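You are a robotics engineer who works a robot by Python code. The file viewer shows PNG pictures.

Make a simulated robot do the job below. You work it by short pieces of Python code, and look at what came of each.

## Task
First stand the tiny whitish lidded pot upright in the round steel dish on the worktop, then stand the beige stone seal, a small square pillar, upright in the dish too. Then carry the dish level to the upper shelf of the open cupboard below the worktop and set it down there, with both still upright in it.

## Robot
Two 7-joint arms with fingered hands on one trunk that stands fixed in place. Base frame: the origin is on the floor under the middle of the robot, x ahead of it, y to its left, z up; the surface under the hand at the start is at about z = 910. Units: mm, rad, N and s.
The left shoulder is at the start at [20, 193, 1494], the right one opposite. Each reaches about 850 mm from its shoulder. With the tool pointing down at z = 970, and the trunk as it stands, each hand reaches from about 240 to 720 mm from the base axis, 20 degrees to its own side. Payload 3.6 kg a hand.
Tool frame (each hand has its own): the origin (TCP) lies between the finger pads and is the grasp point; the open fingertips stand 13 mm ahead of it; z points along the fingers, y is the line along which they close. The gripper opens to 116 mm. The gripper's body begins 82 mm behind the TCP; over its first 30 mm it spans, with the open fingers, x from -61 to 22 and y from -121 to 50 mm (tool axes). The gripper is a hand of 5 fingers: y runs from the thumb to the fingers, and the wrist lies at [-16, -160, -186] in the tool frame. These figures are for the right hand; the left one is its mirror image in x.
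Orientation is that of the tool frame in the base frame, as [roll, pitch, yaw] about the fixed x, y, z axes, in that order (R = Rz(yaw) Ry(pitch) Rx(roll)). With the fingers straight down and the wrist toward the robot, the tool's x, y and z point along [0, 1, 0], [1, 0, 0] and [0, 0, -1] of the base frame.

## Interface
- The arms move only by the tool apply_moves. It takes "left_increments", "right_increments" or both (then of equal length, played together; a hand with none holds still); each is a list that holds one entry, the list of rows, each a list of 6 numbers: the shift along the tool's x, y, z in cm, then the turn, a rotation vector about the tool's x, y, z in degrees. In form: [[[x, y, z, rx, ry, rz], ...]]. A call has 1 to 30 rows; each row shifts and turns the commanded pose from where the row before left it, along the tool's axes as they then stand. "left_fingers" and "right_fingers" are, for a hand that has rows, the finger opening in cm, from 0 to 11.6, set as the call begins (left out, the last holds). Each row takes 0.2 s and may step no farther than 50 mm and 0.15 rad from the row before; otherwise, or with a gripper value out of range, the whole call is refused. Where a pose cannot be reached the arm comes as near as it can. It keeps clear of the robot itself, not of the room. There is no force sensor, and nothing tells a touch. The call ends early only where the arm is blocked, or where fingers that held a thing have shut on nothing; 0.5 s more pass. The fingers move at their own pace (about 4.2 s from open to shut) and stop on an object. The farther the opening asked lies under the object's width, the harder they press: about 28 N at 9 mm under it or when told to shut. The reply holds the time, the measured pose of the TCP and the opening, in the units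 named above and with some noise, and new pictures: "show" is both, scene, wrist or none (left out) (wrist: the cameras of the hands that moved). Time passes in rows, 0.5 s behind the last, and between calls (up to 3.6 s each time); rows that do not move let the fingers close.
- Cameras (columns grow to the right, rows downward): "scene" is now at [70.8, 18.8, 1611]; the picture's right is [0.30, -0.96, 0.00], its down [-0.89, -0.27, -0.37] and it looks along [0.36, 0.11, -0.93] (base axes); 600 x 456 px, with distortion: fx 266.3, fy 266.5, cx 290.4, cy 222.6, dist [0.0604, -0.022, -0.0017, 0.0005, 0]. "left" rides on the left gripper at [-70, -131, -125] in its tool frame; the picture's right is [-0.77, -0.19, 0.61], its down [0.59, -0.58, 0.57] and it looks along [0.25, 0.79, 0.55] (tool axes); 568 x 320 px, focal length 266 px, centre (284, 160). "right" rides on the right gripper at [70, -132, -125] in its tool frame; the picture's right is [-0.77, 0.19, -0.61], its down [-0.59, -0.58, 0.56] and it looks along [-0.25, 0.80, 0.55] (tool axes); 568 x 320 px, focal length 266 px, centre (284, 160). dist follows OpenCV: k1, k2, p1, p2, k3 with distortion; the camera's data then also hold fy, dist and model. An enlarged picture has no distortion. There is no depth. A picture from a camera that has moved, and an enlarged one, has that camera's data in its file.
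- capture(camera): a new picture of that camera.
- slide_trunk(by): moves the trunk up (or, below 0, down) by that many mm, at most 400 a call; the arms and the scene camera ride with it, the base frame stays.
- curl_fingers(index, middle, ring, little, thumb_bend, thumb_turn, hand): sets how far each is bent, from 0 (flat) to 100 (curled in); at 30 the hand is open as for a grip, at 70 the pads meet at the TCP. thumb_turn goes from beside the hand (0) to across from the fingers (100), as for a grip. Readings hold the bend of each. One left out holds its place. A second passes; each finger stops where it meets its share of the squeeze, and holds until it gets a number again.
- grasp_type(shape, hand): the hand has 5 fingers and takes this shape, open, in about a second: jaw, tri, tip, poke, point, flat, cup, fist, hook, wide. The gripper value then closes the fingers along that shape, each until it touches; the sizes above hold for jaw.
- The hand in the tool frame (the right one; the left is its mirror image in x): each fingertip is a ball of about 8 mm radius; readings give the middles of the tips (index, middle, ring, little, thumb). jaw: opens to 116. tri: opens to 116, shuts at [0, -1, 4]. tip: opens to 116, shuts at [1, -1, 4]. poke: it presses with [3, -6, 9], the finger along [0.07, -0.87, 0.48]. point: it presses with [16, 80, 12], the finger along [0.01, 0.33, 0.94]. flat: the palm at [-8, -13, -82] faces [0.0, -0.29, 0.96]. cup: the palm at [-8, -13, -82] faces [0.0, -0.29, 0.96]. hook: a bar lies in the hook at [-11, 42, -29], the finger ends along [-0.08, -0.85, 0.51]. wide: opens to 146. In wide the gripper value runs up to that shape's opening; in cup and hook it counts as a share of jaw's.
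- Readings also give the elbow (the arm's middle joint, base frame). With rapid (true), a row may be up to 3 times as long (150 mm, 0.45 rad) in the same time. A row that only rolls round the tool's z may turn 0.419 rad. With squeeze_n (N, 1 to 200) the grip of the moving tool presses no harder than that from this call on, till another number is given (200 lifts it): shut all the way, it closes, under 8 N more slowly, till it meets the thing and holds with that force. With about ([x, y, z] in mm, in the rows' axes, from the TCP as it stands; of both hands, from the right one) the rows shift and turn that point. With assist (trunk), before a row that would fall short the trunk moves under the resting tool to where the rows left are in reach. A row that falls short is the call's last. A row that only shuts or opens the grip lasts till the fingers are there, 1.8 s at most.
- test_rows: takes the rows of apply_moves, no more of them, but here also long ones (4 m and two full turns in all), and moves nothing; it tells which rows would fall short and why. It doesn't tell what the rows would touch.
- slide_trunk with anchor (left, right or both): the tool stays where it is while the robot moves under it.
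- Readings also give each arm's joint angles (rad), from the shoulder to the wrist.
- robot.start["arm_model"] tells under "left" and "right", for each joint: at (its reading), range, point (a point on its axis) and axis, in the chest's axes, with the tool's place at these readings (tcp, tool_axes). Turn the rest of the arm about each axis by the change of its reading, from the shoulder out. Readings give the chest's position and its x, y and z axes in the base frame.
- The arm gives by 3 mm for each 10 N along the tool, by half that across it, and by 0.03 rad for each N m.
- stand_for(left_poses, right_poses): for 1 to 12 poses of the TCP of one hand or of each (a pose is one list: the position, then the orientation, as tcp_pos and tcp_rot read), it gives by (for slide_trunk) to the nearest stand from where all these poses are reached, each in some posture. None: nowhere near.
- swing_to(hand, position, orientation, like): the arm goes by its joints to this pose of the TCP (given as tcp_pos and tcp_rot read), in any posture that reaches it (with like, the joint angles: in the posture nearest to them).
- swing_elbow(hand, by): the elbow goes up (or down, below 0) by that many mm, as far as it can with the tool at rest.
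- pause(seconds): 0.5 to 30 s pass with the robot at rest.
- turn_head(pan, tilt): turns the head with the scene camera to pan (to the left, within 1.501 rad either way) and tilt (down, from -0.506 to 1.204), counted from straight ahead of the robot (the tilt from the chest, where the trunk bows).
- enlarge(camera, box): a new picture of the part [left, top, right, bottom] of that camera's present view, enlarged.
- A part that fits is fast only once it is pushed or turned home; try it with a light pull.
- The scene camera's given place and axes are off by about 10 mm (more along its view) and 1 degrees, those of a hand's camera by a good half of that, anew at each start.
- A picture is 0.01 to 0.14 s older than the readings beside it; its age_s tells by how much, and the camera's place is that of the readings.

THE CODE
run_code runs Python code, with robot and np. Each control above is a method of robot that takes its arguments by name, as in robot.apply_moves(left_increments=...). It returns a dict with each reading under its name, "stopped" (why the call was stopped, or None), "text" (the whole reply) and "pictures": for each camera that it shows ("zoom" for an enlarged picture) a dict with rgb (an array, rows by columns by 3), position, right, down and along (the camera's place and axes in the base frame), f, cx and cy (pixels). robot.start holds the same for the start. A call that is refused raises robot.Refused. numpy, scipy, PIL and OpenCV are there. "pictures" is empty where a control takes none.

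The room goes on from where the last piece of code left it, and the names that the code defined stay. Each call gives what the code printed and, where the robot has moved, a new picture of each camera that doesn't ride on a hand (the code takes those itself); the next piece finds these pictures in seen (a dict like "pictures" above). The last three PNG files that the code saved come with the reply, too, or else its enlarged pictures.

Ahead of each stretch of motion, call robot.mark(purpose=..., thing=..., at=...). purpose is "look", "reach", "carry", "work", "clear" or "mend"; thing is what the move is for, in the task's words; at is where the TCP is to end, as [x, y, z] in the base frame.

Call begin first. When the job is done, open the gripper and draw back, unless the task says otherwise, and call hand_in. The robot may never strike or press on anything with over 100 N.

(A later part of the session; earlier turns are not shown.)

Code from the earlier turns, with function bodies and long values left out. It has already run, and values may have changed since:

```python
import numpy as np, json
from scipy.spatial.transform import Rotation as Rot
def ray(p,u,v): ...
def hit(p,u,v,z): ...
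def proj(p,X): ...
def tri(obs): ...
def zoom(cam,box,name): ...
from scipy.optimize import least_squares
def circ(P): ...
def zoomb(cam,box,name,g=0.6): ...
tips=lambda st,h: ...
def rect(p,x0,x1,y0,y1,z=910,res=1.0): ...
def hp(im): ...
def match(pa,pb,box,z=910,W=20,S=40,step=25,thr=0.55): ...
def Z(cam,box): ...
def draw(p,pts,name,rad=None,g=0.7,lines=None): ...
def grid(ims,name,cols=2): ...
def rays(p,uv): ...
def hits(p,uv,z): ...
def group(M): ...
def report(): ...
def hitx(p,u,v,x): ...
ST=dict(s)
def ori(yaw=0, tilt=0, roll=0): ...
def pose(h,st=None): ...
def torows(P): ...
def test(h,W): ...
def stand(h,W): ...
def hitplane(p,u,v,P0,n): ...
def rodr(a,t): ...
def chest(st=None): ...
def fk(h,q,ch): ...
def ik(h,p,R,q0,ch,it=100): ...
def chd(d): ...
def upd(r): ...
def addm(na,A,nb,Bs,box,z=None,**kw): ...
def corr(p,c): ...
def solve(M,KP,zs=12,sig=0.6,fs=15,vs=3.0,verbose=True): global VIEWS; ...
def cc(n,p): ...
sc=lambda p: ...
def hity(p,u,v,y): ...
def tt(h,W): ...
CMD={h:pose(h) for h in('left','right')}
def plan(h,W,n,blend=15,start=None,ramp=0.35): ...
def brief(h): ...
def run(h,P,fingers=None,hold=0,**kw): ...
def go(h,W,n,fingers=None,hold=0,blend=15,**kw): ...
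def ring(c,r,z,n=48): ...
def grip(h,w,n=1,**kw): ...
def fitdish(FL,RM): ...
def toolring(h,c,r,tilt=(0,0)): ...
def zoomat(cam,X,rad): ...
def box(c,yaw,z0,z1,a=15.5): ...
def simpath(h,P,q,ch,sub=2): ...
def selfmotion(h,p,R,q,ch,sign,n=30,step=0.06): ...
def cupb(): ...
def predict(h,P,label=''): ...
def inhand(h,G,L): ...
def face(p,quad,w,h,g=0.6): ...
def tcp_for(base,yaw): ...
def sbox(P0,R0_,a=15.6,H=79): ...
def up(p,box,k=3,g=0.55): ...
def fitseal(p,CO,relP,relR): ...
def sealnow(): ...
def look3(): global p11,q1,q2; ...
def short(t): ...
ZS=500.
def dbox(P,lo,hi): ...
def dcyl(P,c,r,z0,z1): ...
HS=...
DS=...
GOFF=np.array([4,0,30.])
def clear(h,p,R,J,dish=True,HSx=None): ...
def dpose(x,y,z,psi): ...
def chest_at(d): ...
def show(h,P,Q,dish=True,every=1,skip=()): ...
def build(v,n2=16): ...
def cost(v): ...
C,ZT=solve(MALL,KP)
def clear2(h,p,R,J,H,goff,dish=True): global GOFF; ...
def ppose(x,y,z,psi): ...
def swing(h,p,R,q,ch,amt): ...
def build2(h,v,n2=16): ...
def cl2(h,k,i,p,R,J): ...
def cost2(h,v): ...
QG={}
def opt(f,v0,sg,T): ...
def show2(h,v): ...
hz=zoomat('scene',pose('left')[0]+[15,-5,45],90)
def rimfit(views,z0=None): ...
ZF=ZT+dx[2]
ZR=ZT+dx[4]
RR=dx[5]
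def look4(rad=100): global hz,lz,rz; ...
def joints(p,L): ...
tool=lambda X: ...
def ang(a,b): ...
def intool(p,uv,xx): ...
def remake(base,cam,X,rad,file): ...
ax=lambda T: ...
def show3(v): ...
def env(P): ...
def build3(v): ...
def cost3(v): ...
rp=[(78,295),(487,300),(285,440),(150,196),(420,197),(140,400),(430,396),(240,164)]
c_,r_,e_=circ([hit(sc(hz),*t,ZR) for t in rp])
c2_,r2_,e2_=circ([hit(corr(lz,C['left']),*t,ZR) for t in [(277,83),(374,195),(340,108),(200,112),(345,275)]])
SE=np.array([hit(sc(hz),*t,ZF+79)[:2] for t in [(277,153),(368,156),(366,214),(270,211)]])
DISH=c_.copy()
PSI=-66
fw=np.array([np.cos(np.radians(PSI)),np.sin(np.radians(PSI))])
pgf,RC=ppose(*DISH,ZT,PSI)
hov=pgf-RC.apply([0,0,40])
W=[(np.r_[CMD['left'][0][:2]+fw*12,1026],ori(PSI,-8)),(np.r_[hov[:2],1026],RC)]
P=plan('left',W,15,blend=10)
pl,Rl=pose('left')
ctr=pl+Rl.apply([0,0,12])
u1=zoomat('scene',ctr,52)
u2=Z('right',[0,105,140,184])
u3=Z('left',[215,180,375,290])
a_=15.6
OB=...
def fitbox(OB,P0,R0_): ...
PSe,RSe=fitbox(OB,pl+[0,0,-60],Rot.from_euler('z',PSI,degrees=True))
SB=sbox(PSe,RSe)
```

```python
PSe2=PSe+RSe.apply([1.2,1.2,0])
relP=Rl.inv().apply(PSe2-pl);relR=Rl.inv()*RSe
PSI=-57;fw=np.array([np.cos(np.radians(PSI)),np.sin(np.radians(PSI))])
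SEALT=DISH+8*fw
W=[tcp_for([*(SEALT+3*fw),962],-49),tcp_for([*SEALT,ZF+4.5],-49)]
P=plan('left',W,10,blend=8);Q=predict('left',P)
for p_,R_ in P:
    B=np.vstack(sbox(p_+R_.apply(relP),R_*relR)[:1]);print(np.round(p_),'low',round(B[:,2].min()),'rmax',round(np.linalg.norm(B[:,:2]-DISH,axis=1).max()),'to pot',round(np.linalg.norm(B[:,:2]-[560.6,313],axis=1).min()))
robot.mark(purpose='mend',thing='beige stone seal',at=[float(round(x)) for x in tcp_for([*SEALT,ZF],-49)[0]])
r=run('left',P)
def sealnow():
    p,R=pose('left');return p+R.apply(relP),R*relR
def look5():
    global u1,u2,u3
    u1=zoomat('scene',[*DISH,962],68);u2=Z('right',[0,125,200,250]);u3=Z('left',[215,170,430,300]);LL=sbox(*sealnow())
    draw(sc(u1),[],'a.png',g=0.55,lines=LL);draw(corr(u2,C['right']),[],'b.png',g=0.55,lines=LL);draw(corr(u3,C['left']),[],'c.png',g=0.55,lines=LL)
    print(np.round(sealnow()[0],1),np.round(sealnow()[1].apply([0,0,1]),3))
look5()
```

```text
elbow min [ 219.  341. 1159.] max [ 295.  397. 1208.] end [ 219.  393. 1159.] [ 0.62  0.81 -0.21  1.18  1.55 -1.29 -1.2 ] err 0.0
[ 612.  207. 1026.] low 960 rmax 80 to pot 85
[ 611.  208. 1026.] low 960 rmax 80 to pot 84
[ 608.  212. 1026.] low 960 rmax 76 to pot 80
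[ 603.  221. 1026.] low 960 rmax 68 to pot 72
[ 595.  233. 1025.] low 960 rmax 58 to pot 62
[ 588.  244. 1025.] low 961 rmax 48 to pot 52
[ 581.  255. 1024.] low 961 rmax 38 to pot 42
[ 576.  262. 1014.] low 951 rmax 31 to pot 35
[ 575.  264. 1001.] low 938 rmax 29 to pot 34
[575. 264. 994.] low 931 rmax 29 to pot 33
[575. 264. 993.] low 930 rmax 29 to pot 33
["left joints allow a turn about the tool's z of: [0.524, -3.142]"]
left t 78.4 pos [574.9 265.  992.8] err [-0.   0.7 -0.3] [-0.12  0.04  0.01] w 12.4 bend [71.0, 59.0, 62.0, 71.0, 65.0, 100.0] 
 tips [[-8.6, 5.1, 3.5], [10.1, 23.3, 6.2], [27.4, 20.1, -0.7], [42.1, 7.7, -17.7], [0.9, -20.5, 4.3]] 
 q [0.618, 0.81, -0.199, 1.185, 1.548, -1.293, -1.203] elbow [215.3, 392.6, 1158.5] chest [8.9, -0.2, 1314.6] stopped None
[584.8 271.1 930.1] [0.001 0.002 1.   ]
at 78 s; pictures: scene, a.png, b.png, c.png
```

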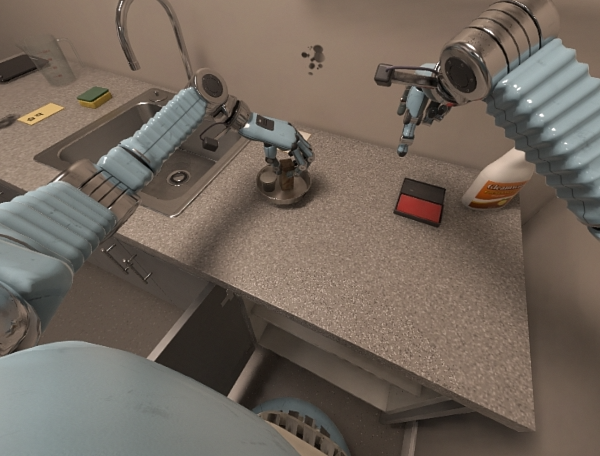

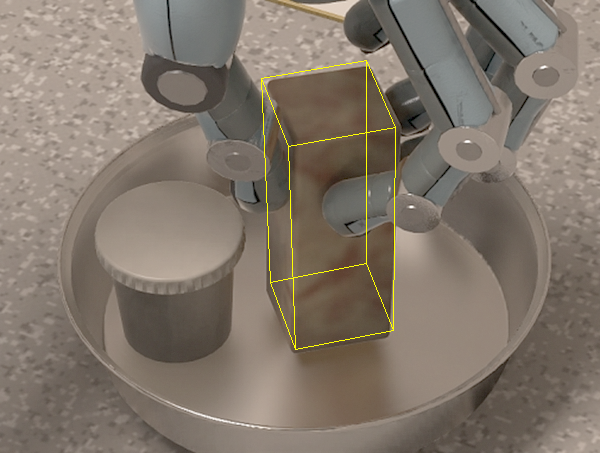

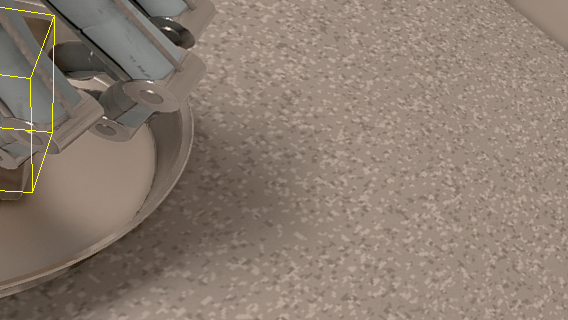

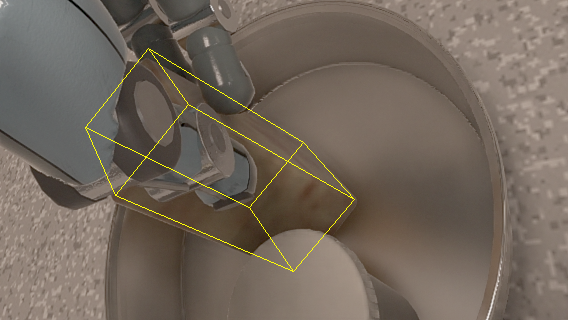

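```python
p0,R0_=CMD['left']
r=go('left',[(p0+[0,0,-4.3],R0_)],3)
robot.mark(purpose='clear',thing='beige stone seal',at=[577,261,1030])
r=grip('left',5.8)
look5()
print('tips in seal',np.round(sealnow()[1].inv().apply(tips(ST,'left')-sealnow()[0]),1).tolist())
```

```text
["left joints allow a turn about the tool's z of: [0.524, -3.142]"]
left t 80.0 pos [573.8 265.5 990.3] err [-1.1  1.2  1.5] [-0.13 -0.34 -0.13] w 12.4 bend [71.0, 59.0, 62.0, 71.0, 65.0, 100.0] 
 tips [[-8.6, 5.1, 3.5], [10.1, 23.3, 6.2], [27.4, 20.1, -0.7], [42.1, 7.7, -17.7], [0.9, -20.5, 4.3]] 
 q [0.609, 0.808, -0.197, 1.189, 1.546, -1.286, -1.213] elbow [214.2, 391.9, 1158.7] chest [8.6, -0.4, 1314.6] stopped None
left t 81.5 pos [574.1 265.9 989.9] err [-0.8  1.6  1.1] [ 0.02 -0.4  -0.12] w 57.5 bend [50.0, 50.0, 50.0, 50.0, 50.0, 100.0] 
 tips [[-9.5, 36.7, 5.3], [9.2, 37.3, 5.9], [28.1, 38.1, -0.6], [44.3, 39.8, -16.0], [0.4, -37.2, 4.6]] 
 q [0.609, 0.808, -0.199, 1.187, 1.546, -1.286, -1.213] elbow [214.9, 393.2, 1156.1] chest [8.6, -0.3, 1314.6] stopped None
[584.5 272.1 927.3] [-0.007 -0.     1.   ]
tips in seal [[30.7, -30.5, 55.6], [36.6, -12.8, 56.9], [42.7, 4.3, 65.4], [48.8, 17.6, 82.3], [-37.3, -0.1, 59.0]]
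at 82 s; pictures: scene, a.png, b.png, c.png
```

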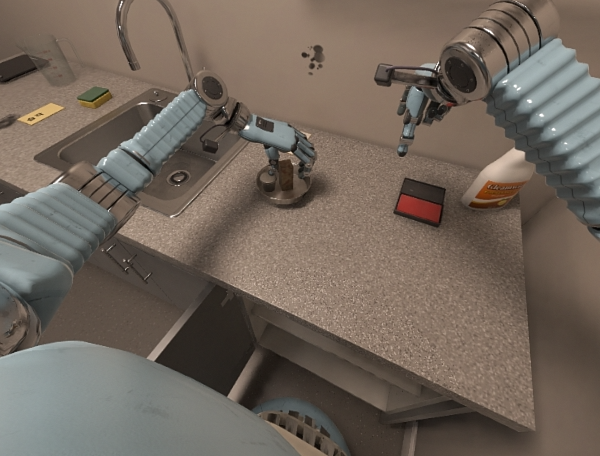

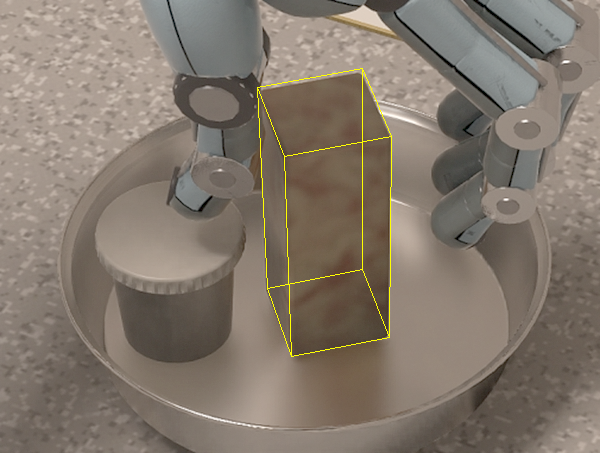

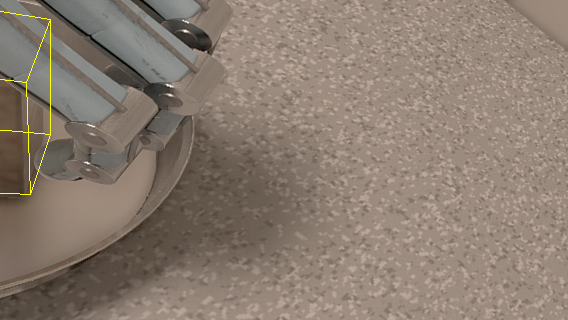

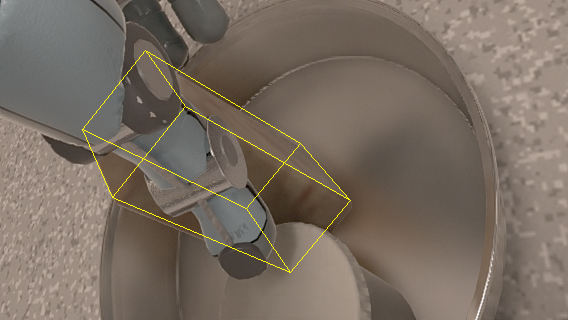

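```python
pgf,RC=ppose(*DISH,ZT,PSI);hov=pgf-RC.apply([0,0,40])
p0,R0_=CMD['left']
P=plan('left',[(np.r_[p0[:2],1033],R0_),(np.r_[hov[:2],1028],RC)],11,blend=7);Q=predict('left',P)
ft=np.array(ST['left_fingertips']);PSe,RSe=sealnow();SB=sbox(PSe,RSe)
TH=np.array([[0,-30.5,-15.5,11.5],[0,-28,-50,15]])
def sealgap(p,R,S): return (dbox(RSe.inv().apply(p+R.apply(S[:,:3])-PSe),[-15.6,-15.6,0],[15.6,15.6,79])-S[:,3]).min()
g=[round(sealgap(p,R,np.vstack([np.c_[ft,[9]*5],TH])),1) for p,R in P];print(g)
if min(g)>2:
    robot.mark(purpose='reach',thing='round steel dish',at=[float(round(x)) for x in pgf])
    r=run('left',P)
look4(85)
```

```text
elbow min [ 219.  345. 1157.] max [ 291.  399. 1206.] end [ 291.  345. 1206.] [ 0.94  0.72 -0.41  1.03  1.33 -1.36 -0.81] err 0.0
[np.float64(2.3), np.float64(2.3), np.float64(3.5), np.float64(10.9), np.float64(16.6), np.float64(15.8), np.float64(15.2), np.float64(15.8), np.float64(16.5), np.float64(19.5), np.float64(21.9), np.float64(22.3)]
["left joints allow a turn about the tool's z of: [0.175, -1.745]"]
left t 83.9 pos [ 620.5  215.8 1028.5] err [-1.6  2.7  0.5] [-0.26 -0.1   0.06] w 57.2 bend [50.0, 50.0, 50.0, 50.0, 51.0, 100.0] 
 tips [[-9.5, 36.7, 5.3], [9.2, 37.3, 5.9], [28.1, 38.1, -0.6], [44.3, 39.8, -16.0], [0.4, -37.2, 4.6]] 
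 q [0.925, 0.723, -0.396, 1.047, 1.325, -1.365, -0.805] elbow [287.9, 347.1, 1203.6] chest [8.7, -0.4, 1314.6] stopped None
tips r,h [[33.9, 60.7], [34.3, 59.9], [39.7, 66.0], [49.7, 80.6], [-38.2, 78.9]]
at 84 s; pictures: scene, a.png, b.png, c.png
```

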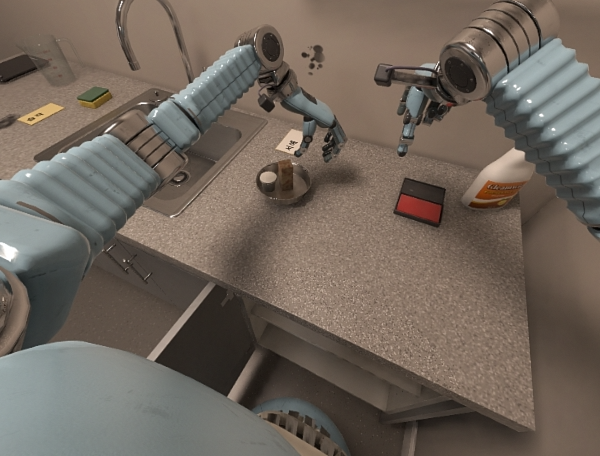

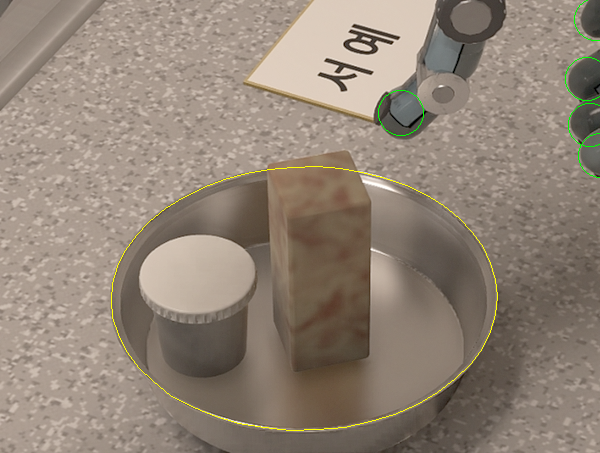

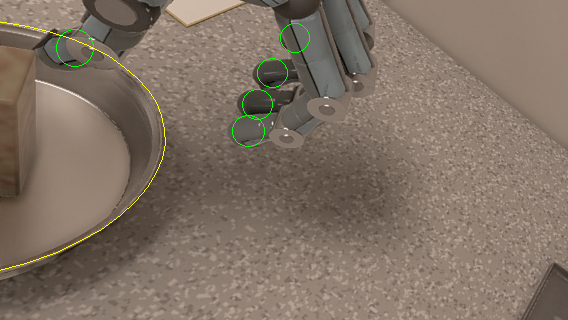

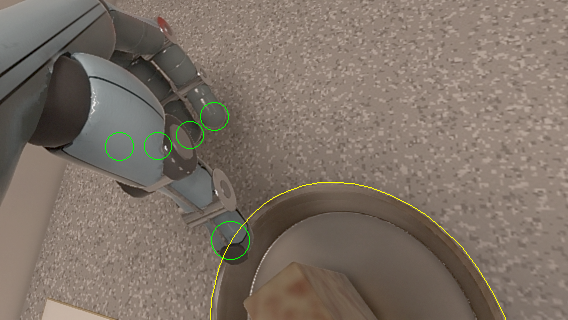

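```python
r=go('left',[(hov+[1,-1.5,0],RC)],11,fingers=1.6)
def wallrel():
    T_=tips(ST,'left');r_=np.linalg.norm(T_[:,:2]-DISH,axis=1);h_=T_[:,2]-ZT
    print('tips: radius, height, off wall',np.round(np.c_[r_,h_,(r_-(63.8+(h_-12)*0.27))*0.965],1).tolist())
def look6():
    global u1,u2,u3
    T_=tips(ST,'left');c=np.r_[DISH+fw*62,ZT+42]
    u1=zoomat('scene',c,52);u2=Z('right',[0,125,150,210]);u3=Z('left',[235,170,395,260]);LL=[ring(DISH,RR,ZR),ring(DISH,62.8,ZF)]
    draw(sc(u1),T_,'a.png',8,g=0.55,lines=LL);draw(corr(u2,C['right']),T_,'b.png',8,g=0.55,lines=LL);draw(corr(u3,C['left']),T_,'c.png',8,g=0.55,lines=LL);wallrel()
look6()
```

```text
["left joints allow a turn about the tool's z of: [0.175, -1.745]"]
left t 87.4 pos [622.  211.8 975.6] err [-1.1  0.2 -0.6] [-0.32 -0.21  0.06] w 15.7 bend [65.0, 64.0, 64.0, 64.0, 65.0, 100.0] 
 tips [[-7.1, 14.7, 4.2], [9.6, 16.0, 4.6], [27.5, 17.1, 0.1], [44.2, 18.9, -15.8], [-0.7, -16.3, 3.8]] 
 q [0.881, 0.665, -0.408, 0.962, 1.304, -1.279, -0.89] elbow [283.5, 333.8, 1184.8] chest [8.6, -0.4, 1314.6] stopped None
tips: radius, height, off wall [[91.1, 54.2, 15.3], [92.3, 53.5, 16.7], [97.7, 57.6, 20.9], [108.6, 72.7, 27.4], [60.7, 61.9, -16.0]]
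at 87 s; pictures: scene, a.png, b.png, c.png
```

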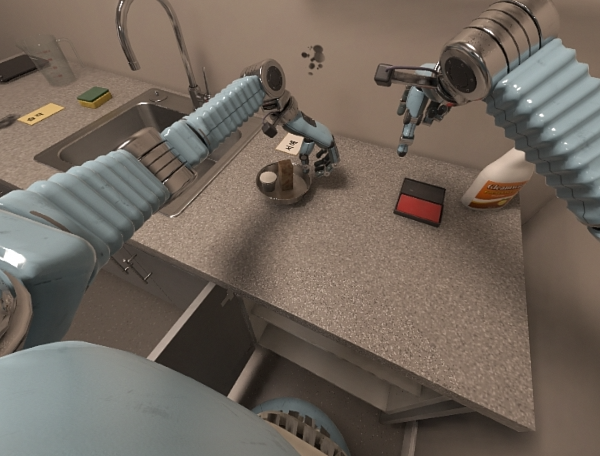

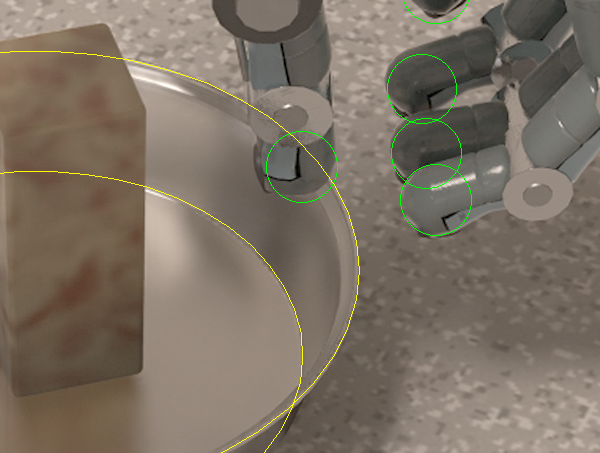

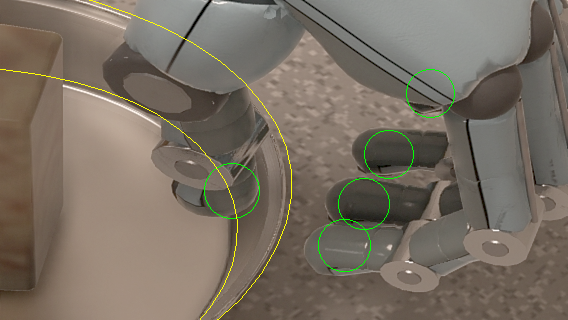

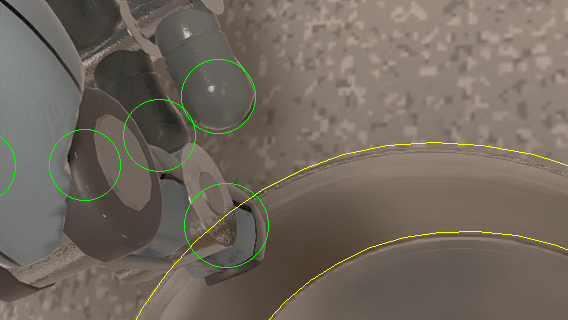

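```python
pl,Rl=pose('left')
for nm,a,b,c in [('IP',(292,117),(193,167),(209,189)),('MCP',(268,5),(157,92),(122,162)),('tip',(297,160),(218,188),(226,222))]:
    X,e=tri([(sc(u1),*a),(corr(u2,C['right']),*b),(corr(u3,C['left']),*c)]);print(nm,np.round(Rl.inv().apply(X-pl),1),np.round(e,1))
r=go('left',[(pgf+[1.2,-1.2,0.6],RC)],8)
look6()
```

```text
IP [-11.8 -27.8 -18.9] [0.8 1.  1.1]
MCP [-15.7 -42.9 -49.3] [0.9 1.1 1. ]
tip [ -3.6 -19.6  -0.5] [0.4 0.6 0.6]
["left joints allow a turn about the tool's z of: [0.175, -2.269]"]
left t 89.2 pos [617.  221.7 938.9] err [-1.1  1.7  0.9] [-0.36 -0.16  0.06] w 15.7 bend [65.0, 64.0, 64.0, 64.0, 65.0, 100.0] 
 tips [[-7.1, 14.7, 4.2], [9.6, 16.0, 4.6], [27.5, 17.1, 0.1], [44.2, 18.9, -15.8], [-0.7, -16.3, 3.8]] 
 q [0.846, 0.637, -0.405, 0.892, 1.304, -1.227, -0.974] elbow [279.9, 331.4, 1172.5] chest [8.7, -0.4, 1314.6] stopped None
tips: radius, height, off wall [[80.0, 17.5, 14.2], [81.5, 16.8, 15.8], [87.6, 20.9, 20.6], [99.1, 35.9, 27.8], [49.7, 25.2, -17.1]]
at 89 s; pictures: scene, a.png, b.png, c.png
```

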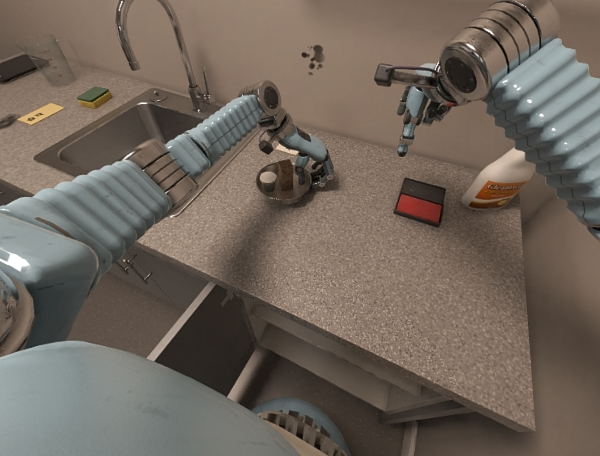

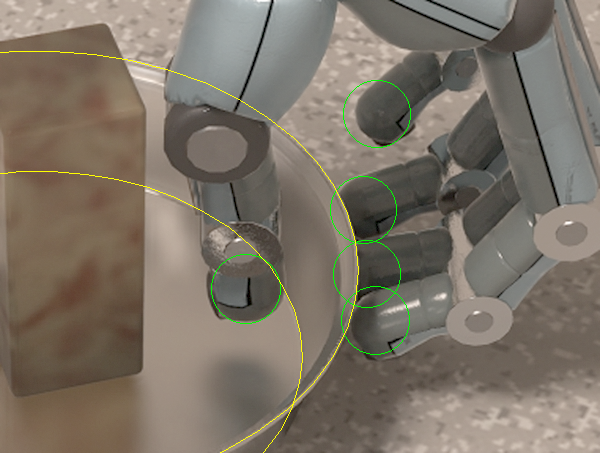

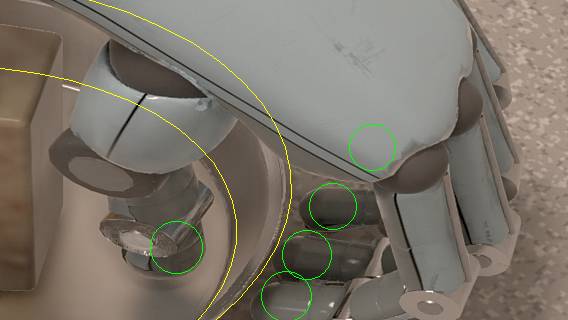

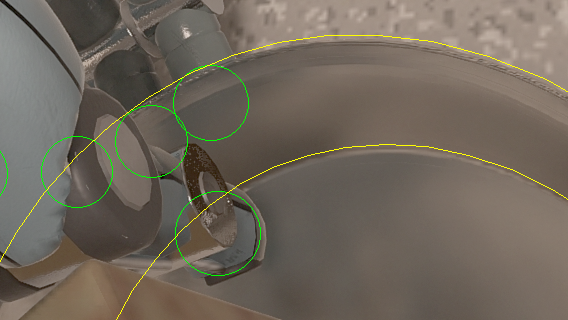

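```python
x_,R_,J,A=fk('left',np.array(ST['left_joint angles']),chest());print(np.round(J[3:]),np.round(A[3:],2))
wz=zoomat('scene',J[5]+[-20,20,-30],120)
def circ3(c,ax,r):
    u=np.cross(ax,[0.3,0.2,0.9]);u/=np.linalg.norm(u);v=np.cross(ax,u);a=np.linspace(0,2*np.pi,40);return c+r*(np.outer(np.cos(a),u)+np.outer(np.sin(a),v))
draw(sc(wz),[J[5],J[6]],'a.png',g=0.6,lines=[circ3(J[5]+A[5]*42,A[5],36),circ3(J[5]-A[5]*42,A[5],36),circ3(J[5]+A[4]*90,A[4],40),np.array([J[5],J[4]])])
x_,R_,J2,A2=fk('right',np.array(ST['right_joint angles']),chest())
wz2=Z('scene',[370,0,600,175])
draw(sc(wz2),[J2[5],J2[6]],'b.png',g=0.6,lines=[circ3(J2[5]+A2[5]*42,A2[5],36),circ3(J2[5]-A2[5]*42,A2[5],36),circ3(J2[5]-A2[4]*90,A2[4],40),np.array([J2[5],J2[4]])])
```

```text
[[ 281.  331. 1171.]
 [ 375.  343. 1153.]
 [ 569.  323. 1157.]
 [ 587.  297. 1112.]] [[-0.05 -0.68 -0.73]
 [-0.99  0.1  -0.02]
 [-0.1  -0.88  0.47]
 [-0.31  0.47  0.83]]
at 89 s; pictures: a.png, b.png
```

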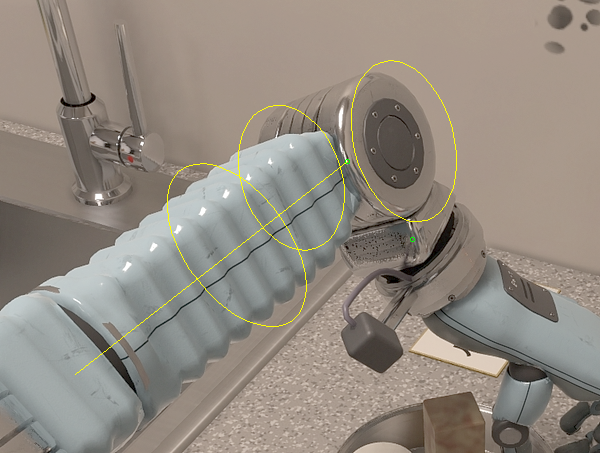

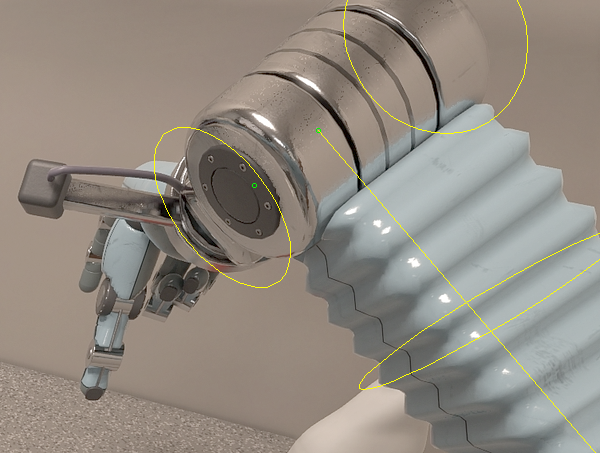

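```python
def clear(h,p,R,J,dish=True,HSx=None):
    H=(HS if HSx is None else HSx).copy()
    if h=='right':H[:,0]*=-1
    parts={'hand':np.c_[p+R.apply(H[:,:3]),H[:,3]],'wrist':np.r_[J[5],47][None],
      'fore':np.c_[J[5]+np.linspace(0,1,10)[:,None]*(J[3]-J[5]),np.linspace(42,50,10)],'elbow':np.r_[J[3],70][None],
      'upper':np.c_[J[3]+np.linspace(0,.6,5)[:,None]*(J[1]-J[3]),np.full(5,58)]}
    parts['fore']=np.vstack([parts['fore'],np.r_[J[4],46],np.r_[(J[4]+J[5])/2,44]])
    if dish: parts['dish']=np.c_[p+R.apply(GOFF)+DS[:,:3],DS[:,3]]
    A=np.vstack(list(parts.values()));names=np.array(sum([[k]*len(v) for k,v in parts.items()],[]))
    out={}
    for e,d in env(A[:,:3]).items():
        d=d-A[:,3]
        for k in parts: out[k+'-'+e]=d[names==k].min()
    return out
TT=-34.;GP_=np.array([0,-42,57.8])
def ppose(x,y,z,psi):
    R=ori(psi,TT);return np.array([x,y,z],float)-R.apply(GP_),R
for t_ in (-22,-28,-34,-38):
    print(t_,tt('left',[(CMD['left'][0]+[0,0,10],ori(PSI,t_))]))
q,e,J=ik('left',*ppose(570,277,925,-57),np.array(ST['left_joint angles']),chest());print(np.round(q,2),e,np.round(J[3]));QG['left']=q
def build3(v):
    h='left';st=ppose(570,277,925,-57);d0=v[21]
    P1=plan(h,[ppose(v[0],v[1],930,v[2])],5,start=st,ramp=.05);Q1=[];q=QG[h]
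    for i,pp in enumerate(P1[1:]):
        q,e,J=ik(h,*pp,q,chest_at(d0*min(1,i/2)));Q1.append((q,e,J))
    W=[ppose(*v[3:7]),ppose(*v[7:11]),ppose(*v[11:15])]
    P3=plan(h,W,11,start=P1[-1],blend=15,ramp=0.05);Q3=simpath(h,P3,Q1[-1][0],chest_at(d0))
    P4=[P3[-1]];Q4=[];q=Q3[-1][0];d2=v[15]
    for k in range(1,4):
        pp=ppose(v[11],v[12],v[13]+d2*k/3,v[14]);q,e,J=ik(h,*pp,q,chest_at(d0+d2*k/3));P4.append(pp);Q4.append((q,e,J))
    P5=plan(h,[ppose(v[16],v[17],ZS+20,v[18]),ppose(445,v[19],ZS+15,v[20])],6,start=P4[-1],ramp=.05)+[ppose(445,v[19],ZS-5,v[20])];Q5=simpath(h,P5,q,chest_at(d0+d2))
    return [(P1,Q1),([P1[-1]],[]),(P3,Q3),(P4,Q4),(P5,Q5)]
V4=opt(lambda v:cost3(v)+abs(v[21])*8,[165,400,-70, 172,215,882,-80, 120,190,780,-55, 135,205,770,-20, -235, 320,147,-25, 143,-12,20],[5,15,12, 4,6,5,12, 8,10,12,10, 8,8,12,10, 12, 15,12,8, 15,8,15],70);show3(V4)
```

```text
-22 every row is in reach
-28 every row is in reach
-34 every row is in reach
-38 every row is in reach
[ 1.04  0.57 -0.61  0.78  1.12 -1.4  -0.79] 0.001130384095450685 [ 318.  293. 1209.]
11867.709484729947 [ 168.  453.  -78.  190.  203.  889.  -86.   95.  190.  760.  -68.  115.  215.  816.  -31. -266.  282.  186.  -55.  183.  -14.   15.] [ 6.1 14.7 10.   3.2  7.3  3.8  4.4  9.8  6.3 13.9  7.4  6.1  4.1  7.6  7.3  7.8 21.5 15.   7.2 16.7  7.7  1.9]
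0 [495. 310. 926.] el [ 253.  374. 1178.] [ 0.78  0.8  -0.56  1.32  1.17 -1.49 -0.66] 0 [('dish-lpan', 53), ('dish-rail', 53), ('hand-rail', 56)]
0 [411. 348. 927.] el [ 176.  433. 1181.] [ 0.5   1.   -0.47  1.69  1.24 -1.47 -0.65] 0 [('dish-lpan', 54), ('dish-rail', 54), ('hand-rail', 57)]
0 [326. 385. 928.] el [  92.  476. 1212.] [ 0.18  1.19 -0.33  1.95  1.32 -1.37 -0.71] 0 [('dish-lpan', 55), ('dish-rail', 55), ('hand-rail', 58)]
0 [241. 421. 929.] el [  11.  500. 1274.] [-0.27  1.4  -0.1   2.13  1.42 -1.17 -0.85] 0 [('dish-lpan', 59), ('hand-door', 64), ('dish-door', 65)]
0 [168. 453. 930.] el [ -57.  495. 1326.] [-0.83  1.45  0.27  2.21  1.48 -1.02 -1.07] 0 [('hand-door', 69), ('dish-door', 78), ('dish-top', 97)]
2 [171. 415. 924.] el [ -36.  500. 1321.] [-0.7   1.49  0.1   2.31  1.37 -0.98 -0.91] 0 [('dish-top', 42), ('hand-top', 54), ('dish-door', 57)]
2 [176. 363. 915.] el [  -7.  501. 1291.] [-0.41  1.46 -0.2   2.42  1.2  -1.05 -0.68] 0 [('dish-top', 36), ('hand-top', 47), ('dish-door', 47)]
2 [181. 311. 907.] el [  12.  488. 1227.] [-0.19  1.28 -0.4   2.48  1.04 -1.24 -0.54] 0 [('dish-top', 31), ('dish-door', 39), ('hand-top', 40)]
2 [185. 259. 898.] el [ -43.  303. 1045.] [-0.28  0.38 -0.11  2.48  0.63 -1.98 -1.  ] 2 [('dish-top', 27), ('dish-door', 30), ('hand-top', 34)]
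2 [186. 208. 885.] el [ -36.  278. 1035.] [-0.25  0.31 -0.31  2.46  0.47 -1.96 -0.94] 0 [('dish-top', 22), ('hand-top', 27), ('dish-door', 46)]
2 [156. 199. 843.] el [ -82.  270. 1046.] [-0.39  0.3  -0.38  2.4   0.35 -1.76 -0.93] 0 [('hand-top', 39), ('dish-top', 48), ('dish-door', 48)]
2 [125. 195. 800.] el [-121.  261. 1060.] [-0.52  0.29 -0.4   2.31  0.26 -1.55 -0.91] 0 [('hand-body', 50), ('dish-body', 50), ('dish-door', 53)]
2 [ 97. 194. 766.] el [-147.  246. 1072.] [-0.61  0.25 -0.39  2.22  0.21 -1.38 -0.86] 0 [('dish-body', 34), ('hand-body', 43), ('dish-door', 57)]
2 [101. 203. 784.] el [-147.  231. 1069.] [-0.62  0.19 -0.28  2.27  0.21 -1.43 -0.74] 0 [('dish-body', 44), ('dish-door', 46), ('hand-body', 51)]
2 [108. 211. 802.] el [-140.  215. 1063.] [-0.6   0.13 -0.18  2.32  0.2  -1.5  -0.62] 0 [('hand-top', 34), ('dish-door', 38), ('dish-body', 54)]
2 [115. 215. 816.] el [-132.  204. 1057.] [-0.58  0.08 -0.11  2.35  0.19 -1.56 -0.54] 0 [('hand-top', 19), ('dish-door', 34), ('dish-body', 61)]
3 [115. 215. 727.] el [-132.  204.  972.] [-0.58  0.08 -0.11  2.36  0.19 -1.54 -0.54] 0 [('dish-door', 34), ('hand-top', 37), ('hand-body', 61)]
3 [115. 215. 638.] el [-132.  204.  887.] [-0.58  0.08 -0.11  2.37  0.19 -1.53 -0.54] 0 [('dish-body', 22), ('dish-door', 34), ('hand-body', 39)]
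3 [115. 215. 550.] el [-132.  204.  802.] [-0.59  0.08 -0.11  2.38  0.19 -1.52 -0.54] 0 [('dish-body', 20), ('dish-door', 34), ('upper-body', 38)]
4 [171. 206. 539.] el [-75. 216. 773.] [-0.39  0.1  -0.15  2.26  0.2  -1.59 -0.59] 0 [('dish-body', 19), ('upper-body', 35), ('dish-door', 38)]
4 [239. 194. 527.] el [ -6. 224. 755.] [-0.17  0.12 -0.18  2.08  0.23 -1.62 -0.66] 0 [('wrist-top', 29), ('fore-top', 34), ('wrist-rail', 37)]
4 [303. 187. 519.] el [ 58. 218. 750.] [ 0.03  0.1  -0.15  1.87  0.24 -1.61 -0.66] 0 [('wrist-rail', 13), ('fore-rail', 18), ('wrist-top', 37)]
4 [350. 187. 518.] el [105. 206. 754.] [ 0.17  0.06 -0.05  1.7   0.19 -1.57 -0.53] 0 [('wrist-rail', 15), ('fore-rail', 20), ('wrist-top', 39)]
4 [400. 185. 516.] el [154. 196. 766.] [ 0.33  0.04  0.05  1.5   0.12 -1.51 -0.38] 0 [('wrist-rail', 16), ('fore-rail', 21), ('wrist-top', 40)]
4 [445. 183. 515.] el [197. 192. 784.] [ 0.48  0.03  0.13  1.29  0.06 -1.43 -0.24] 0 [('wrist-rail', 18), ('fore-rail', 19), ('fore-top', 41)]
4 [445. 183. 495.] el [198. 191. 785.] [ 0.48  0.03  0.13  1.22  0.06 -1.36 -0.25] 0 [('fore-rail', 28), ('wrist-rail', 38), ('fore-top', 45)]
at 89 s; pictures: scene
```

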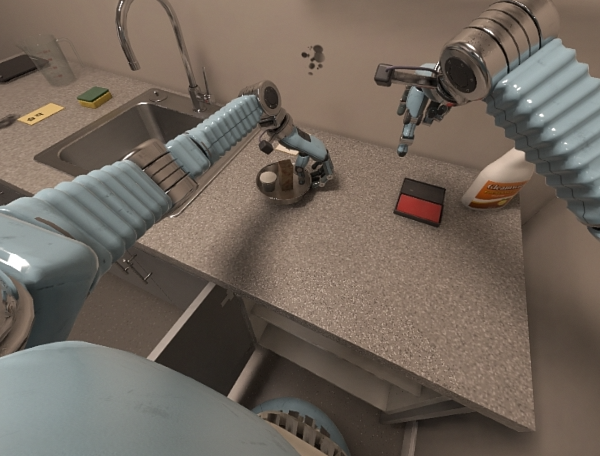

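```python
pc=np.r_[DISH+fw*66.2,ZT+21]+[1.3,-2.0,-1.0]
def pinch(t,dz=0): 
    R=ori(PSI,t);return pc+[0,0,dz]-R.apply([0,0,3.7]),R
robot.mark(purpose='reach',thing='round steel dish',at=[float(round(x)) for x in pinch(-26)[0]])
r=go('left',[pinch(-26)],5);wallrel()
r=grip('left',0.0,n=5)
look6();big=zoomat('scene',[*DISH,955],70);draw(sc(big),[],'b.png',g=0.6,lines=[ring(DISH,RR,ZR)]+SB)
```

```text
["left joints allow a turn about the tool's z of: [0.0, -1.92]"]
left t 90.5 pos [618.7 221.7 937.6] err [-0.   3.4  0.4] [-0.22 -0.    0.23] w 15.7 bend [65.0, 64.0, 64.0, 64.0, 65.0, 100.0] 
 tips [[-7.9, 16.2, 3.8], [9.6, 16.0, 4.6], [27.5, 17.1, 0.1], [44.2, 18.9, -15.8], [-0.7, -16.3, 3.8]] 
 q [0.984, 0.581, -0.529, 0.764, 1.178, -1.309, -0.883] elbow [311.0, 302.2, 1195.4] chest [8.7, -0.6, 1314.6] stopped None
tips: radius, height, off wall [[80.5, 13.3, 15.8], [80.5, 12.6, 16.0], [87.7, 16.2, 21.9], [102.1, 29.7, 32.3], [51.0, 27.4, -16.3]]
left t 93.2 pos [618.  221.4 937.1] err [-0.7  3.1 -0.1] [-0.49 -0.32  0.4 ] w 2.5 bend [72.0, 71.0, 72.0, 72.0, 63.0, 100.0] 
 tips [[-9.7, -0.2, 4.6], [8.7, 3.0, 4.6], [27.7, 0.4, -0.1], [42.8, 3.6, -16.2], [0.9, -13.5, 3.3]] 
 q [0.976, 0.586, -0.525, 0.784, 1.18, -1.307, -0.876] elbow [307.0, 305.9, 1195.7] chest [8.8, -0.3, 1314.6] stopped None
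tips: radius, height, off wall [[65.7, 19.2, -0.0], [68.6, 17.8, 3.1], [73.3, 23.2, 6.3], [88.8, 36.3, 17.7], [53.6, 26.1, -13.5]]
at 93 s; pictures: scene, a.png, c.png, b.png
```

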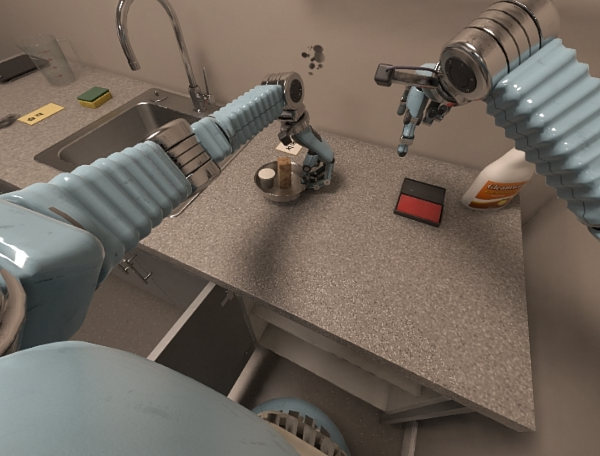

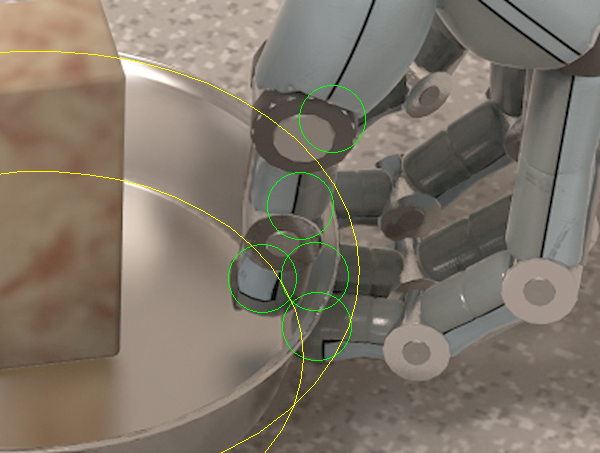

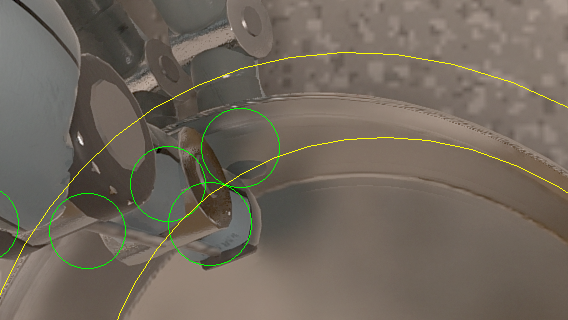

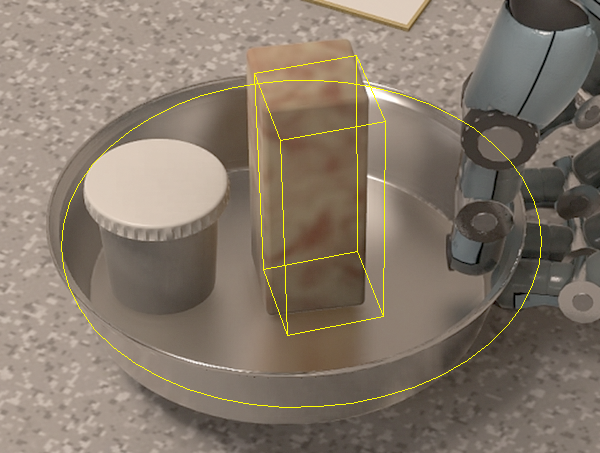

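```python
vl=Z('left',[180,170,520,320]);vr=Z('right',[0,105,200,260])
draw(vl,[],'a.png',g=0.55);draw(vr,[],'b.png',g=0.55);draw(big,[],'c.png',g=0.55)
```

```text
at 93 s; pictures: a.png, b.png, c.png
```

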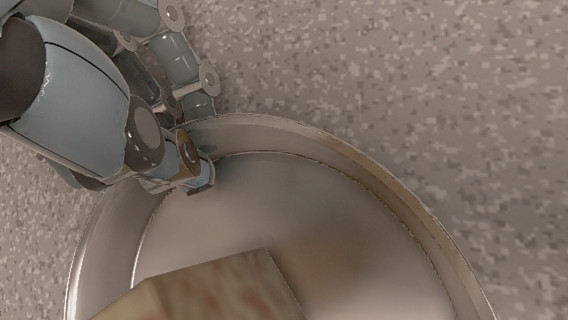

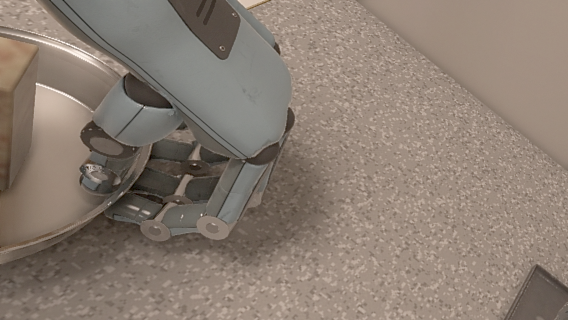

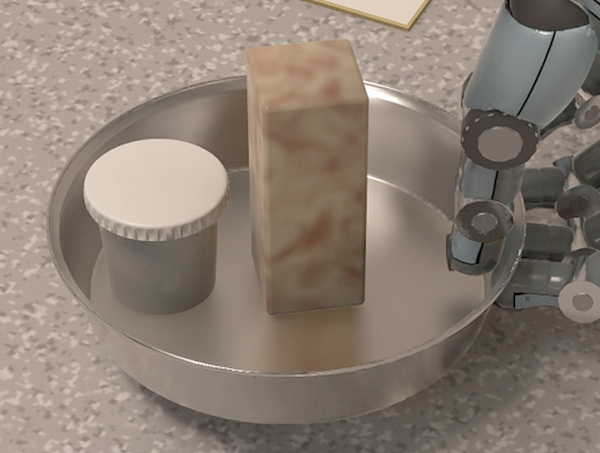

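```python
def fitD(OBS,P0,R0_=None,verbose=True):
    # OBS: (camera, kind, points); origin at the middle of the foot
    R0_=R0_ or Rot.identity();G={'rim':(40.1,74.2),'floor':(12.1,62.8),'low':(13.5,65.7)}
    def f(x):
        R=Rot.from_rotvec([x[3],x[4],0])*R0_;n=R.apply([0,0,1]);r=[]
        for p,k,pts in OBS:
            h,rad=G[k];c=x[:3]+n*h;d=rays(p,pts);X=p['position']+d*(((c-p['position'])@n)/(d@n))[:,None];r.append(np.linalg.norm(X-c,axis=1)-rad)
        return np.concatenate(r)
    R_=least_squares(f,np.r_[P0,0,0],loss='soft_l1',x_scale=[1,1,1,.01,.01]);x=R_.x;R=Rot.from_rotvec([x[3],x[4],0])*R0_;n=R.apply([0,0,1])
    sd=np.sqrt(np.diag(np.linalg.inv(R_.jac.T@R_.jac)))*0.5
    if verbose: print('base',np.round(x[:3],1),'normal',np.round(n,3),'tilt',round(np.degrees(np.arccos(n[2])),1),'toward',round(np.degrees(np.arctan2(n[1],n[0]))),'rms',round(R_.fun.std(),2),'sd',np.round(sd*[1,1,1,57,57],1))
    return x[:3],R
Os=[(sc(big),'rim',[(47,217),(525,225),(285,376),(120,114),(440,107),(120,331),(450,329),(230,77),(200,365),(380,364)]),(sc(big),'floor',[(240,170),(385,182),(430,205)]),(sc(big),'low',[(290,423),(200,411),(400,401),(130,372)])]
Ol=[(corr(vl,C['left']),'rim',[(250,113),(330,132),(410,190),(470,265),(495,315),(64,310),(75,255),(100,200)]),(corr(vl,C['left']),'floor',[(270,152),(340,173),(405,226),(450,300),(133,280),(150,220)])]
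Or=[(corr(vr,C['right']),'rim',[(5,26),(60,38),(105,63),(5,252),(60,234),(100,212),(135,181)]),(corr(vr,C['right']),'floor',[(45,86),(80,103)])]
for O in (Os,Ol,Os+Ol+Or): PD,RDh=fitD(O,np.r_[DISH,ZT])
Pq,Rq=fitbox([(sc(big),[((246,47),(-a_,a_,79)),((352,38),(a_,a_,79)),((369,103),(a_,-a_,79)),((261,113),(-a_,-a_,79)),((269,316),(-a_,-a_,0)),((366,305),(a_,-a_,0))]),
   (corr(vr,C['right']),[((40,44),(a_,a_,79)),((7,190),(a_,-a_,0)),((12,92),(a_,-a_,79))]),(corr(vl,C['left']),[((267,247),(a_,a_,0)),((148,279),(a_,-a_,79))][:0])][:2],PSe,RSe)
print(np.round(Pq,1),np.round(Rq.as_matrix().T,3))
pl,Rl=pose('left');print('tips in dish',np.round(RDh.inv().apply(tips(ST,'left')-PD),1).tolist());print('dish in tool',np.round(Rl.inv().apply(PD-pl),1),np.round(Rl.inv().apply(RDh.apply([0,0,1])),3))
```

```text
base [579.3 282.6 918.4] normal [0.068 0.01  0.998] tilt 3.9 toward 8 rms 0.76 sd [1.9 1.1 1.9 0.3 0.2]
base [581.1 285.2 918.4] normal [ 0.074 -0.012  0.997] tilt 4.3 toward -9 rms 0.4 sd [0.7 0.4 1.6 1.  1. ]
base [581.6 284.1 915.9] normal [0.065 0.007 0.998] tilt 3.7 toward 6 rms 0.96 sd [0.2 0.2 0.3 0.2 0.1]
[ 0.1 -0.1 -0.5 -0.4  0.  -0.6  0.3 -0.4 -0.7  0.1 -0.4  0.2 -0.   0.8  1.   0.3 -0.3  0.4]
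[583.4 276.9 932.7] [[ 0.582 -0.813 -0.019]
 [ 0.812  0.583 -0.031]
 [ 0.036  0.003  0.999]]
tips in dish [[26.0, -66.4, 18.4], [43.0, -58.6, 18.2], [58.3, -47.9, 24.6], [75.4, -47.9, 38.9], [28.0, -51.0, 25.5]]
dish in tool [  4.1 -56.3  50.2] [ 0.058 -0.401 -0.914]
at 93 s; pictures: none, as the robot has not moved
```

```python
def levelcorr(n,frac=1):
    ax=np.cross(n,[0,0,1]);return Rot.from_rotvec(ax/np.linalg.norm(ax)*np.arcsin(np.linalg.norm(ax))*frac)
n=np.array([0.05,0.02,0.998]);p0,R0_=CMD['left']
robot.mark(purpose='carry',thing='round steel dish',at=[510,125,523])
r=go('left',[(p0+[-1,1,10],levelcorr(n)*R0_)],6)
def look7(c=None):
    global vl,vr,big
    pl,Rl=pose('left');c=pl+Rl.apply(DP)
    big=zoomat('scene',c+[0,0,40],72);vl=Z('left',[180,170,520,320]);vr=Z('right',[0,105,200,260])
    Rd_=Rl*DR;LL=[c+Rd_.apply(ring([0,0],74.2,40.1)),c+Rd_.apply(ring([0,0],62.8,12.1))]
    draw(corr(vl,C['left']),[],'a.png',g=0.55,lines=LL);draw(corr(vr,C['right']),[],'b.png',g=0.55,lines=LL);draw(sc(big),[],'c.png',g=0.55,lines=LL)
    print('if rigid: base',np.round(c,1),'normal',np.round(Rd_.apply([0,0,1]),3))
DP=Rl.inv().apply(PD-pl);DR=Rl.inv()*RDh;vl0=vl
look7()
```

```text
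["left joints allow a turn about the tool's z of: [0.175, -2.094]"]
left t 94.9 pos [616.2 220.8 949. ] err [-1.5  1.5  1.8] [-0.64 -0.36 -0.05] w 6.3 bend [72.0, 71.0, 73.0, 72.0, 63.0, 100.0] 
 tips [[-9.7, -0.2, 4.6], [13.2, 3.1, 4.3], [27.8, -2.1, -1.1], [42.8, 3.6, -16.2], [-1.1, -13.6, 3.5]] 
 q [0.929, 0.63, -0.522, 0.935, 1.152, -1.3, -0.81] elbow [292.9, 318.1, 1187.0] chest [9.2, -0.2, 1314.6] stopped None
if rigid: base [581.4 284.1 927.1] normal [ 0.014 -0.011  1.   ]
at 95 s; pictures: scene, a.png, b.png, c.png
```

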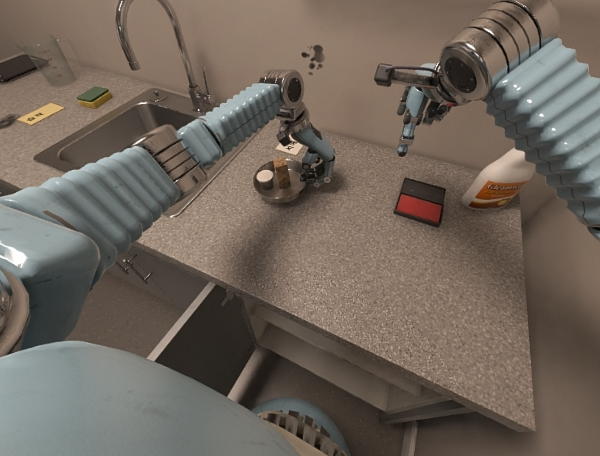

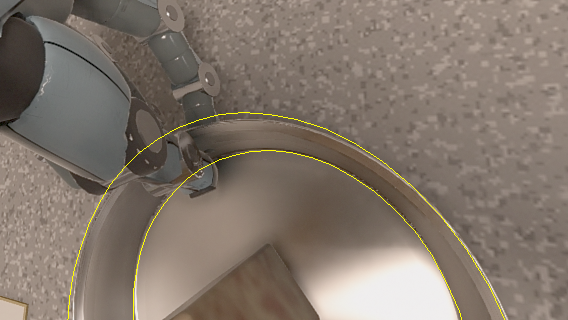

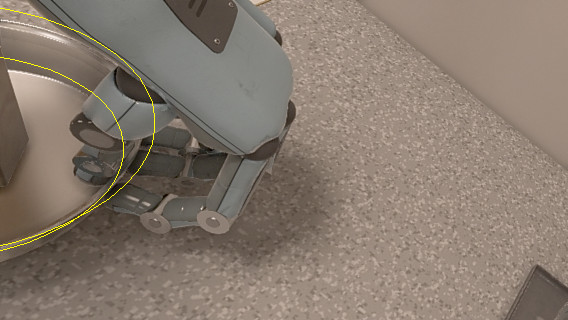

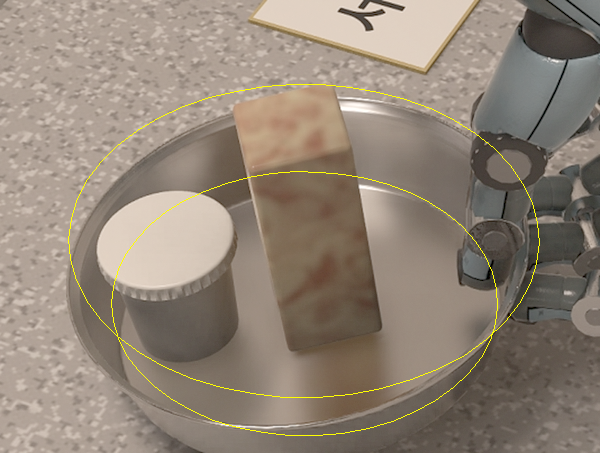

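```python
big=zoomat('scene',[578,283,952],76)
draw(big,[],'c.png',g=0.55)
t1=zoomat('scene',tips(ST,'left')[4]+[3,-8,10],30);t2=Z('right',[15,155,85,205]);t3=Z('left',[240,195,340,255])
grid([draw(sc(t1),[],None,g=0.55)],'a.png',1);grid([draw(t2,[],None,g=0.55),draw(t3,[],None,g=0.55),draw(vl,[],None,g=0.55),draw(vr,[],None,g=0.55)],'b.png',2)
```

```text
at 95 s; pictures: c.png, a.png, b.png
```

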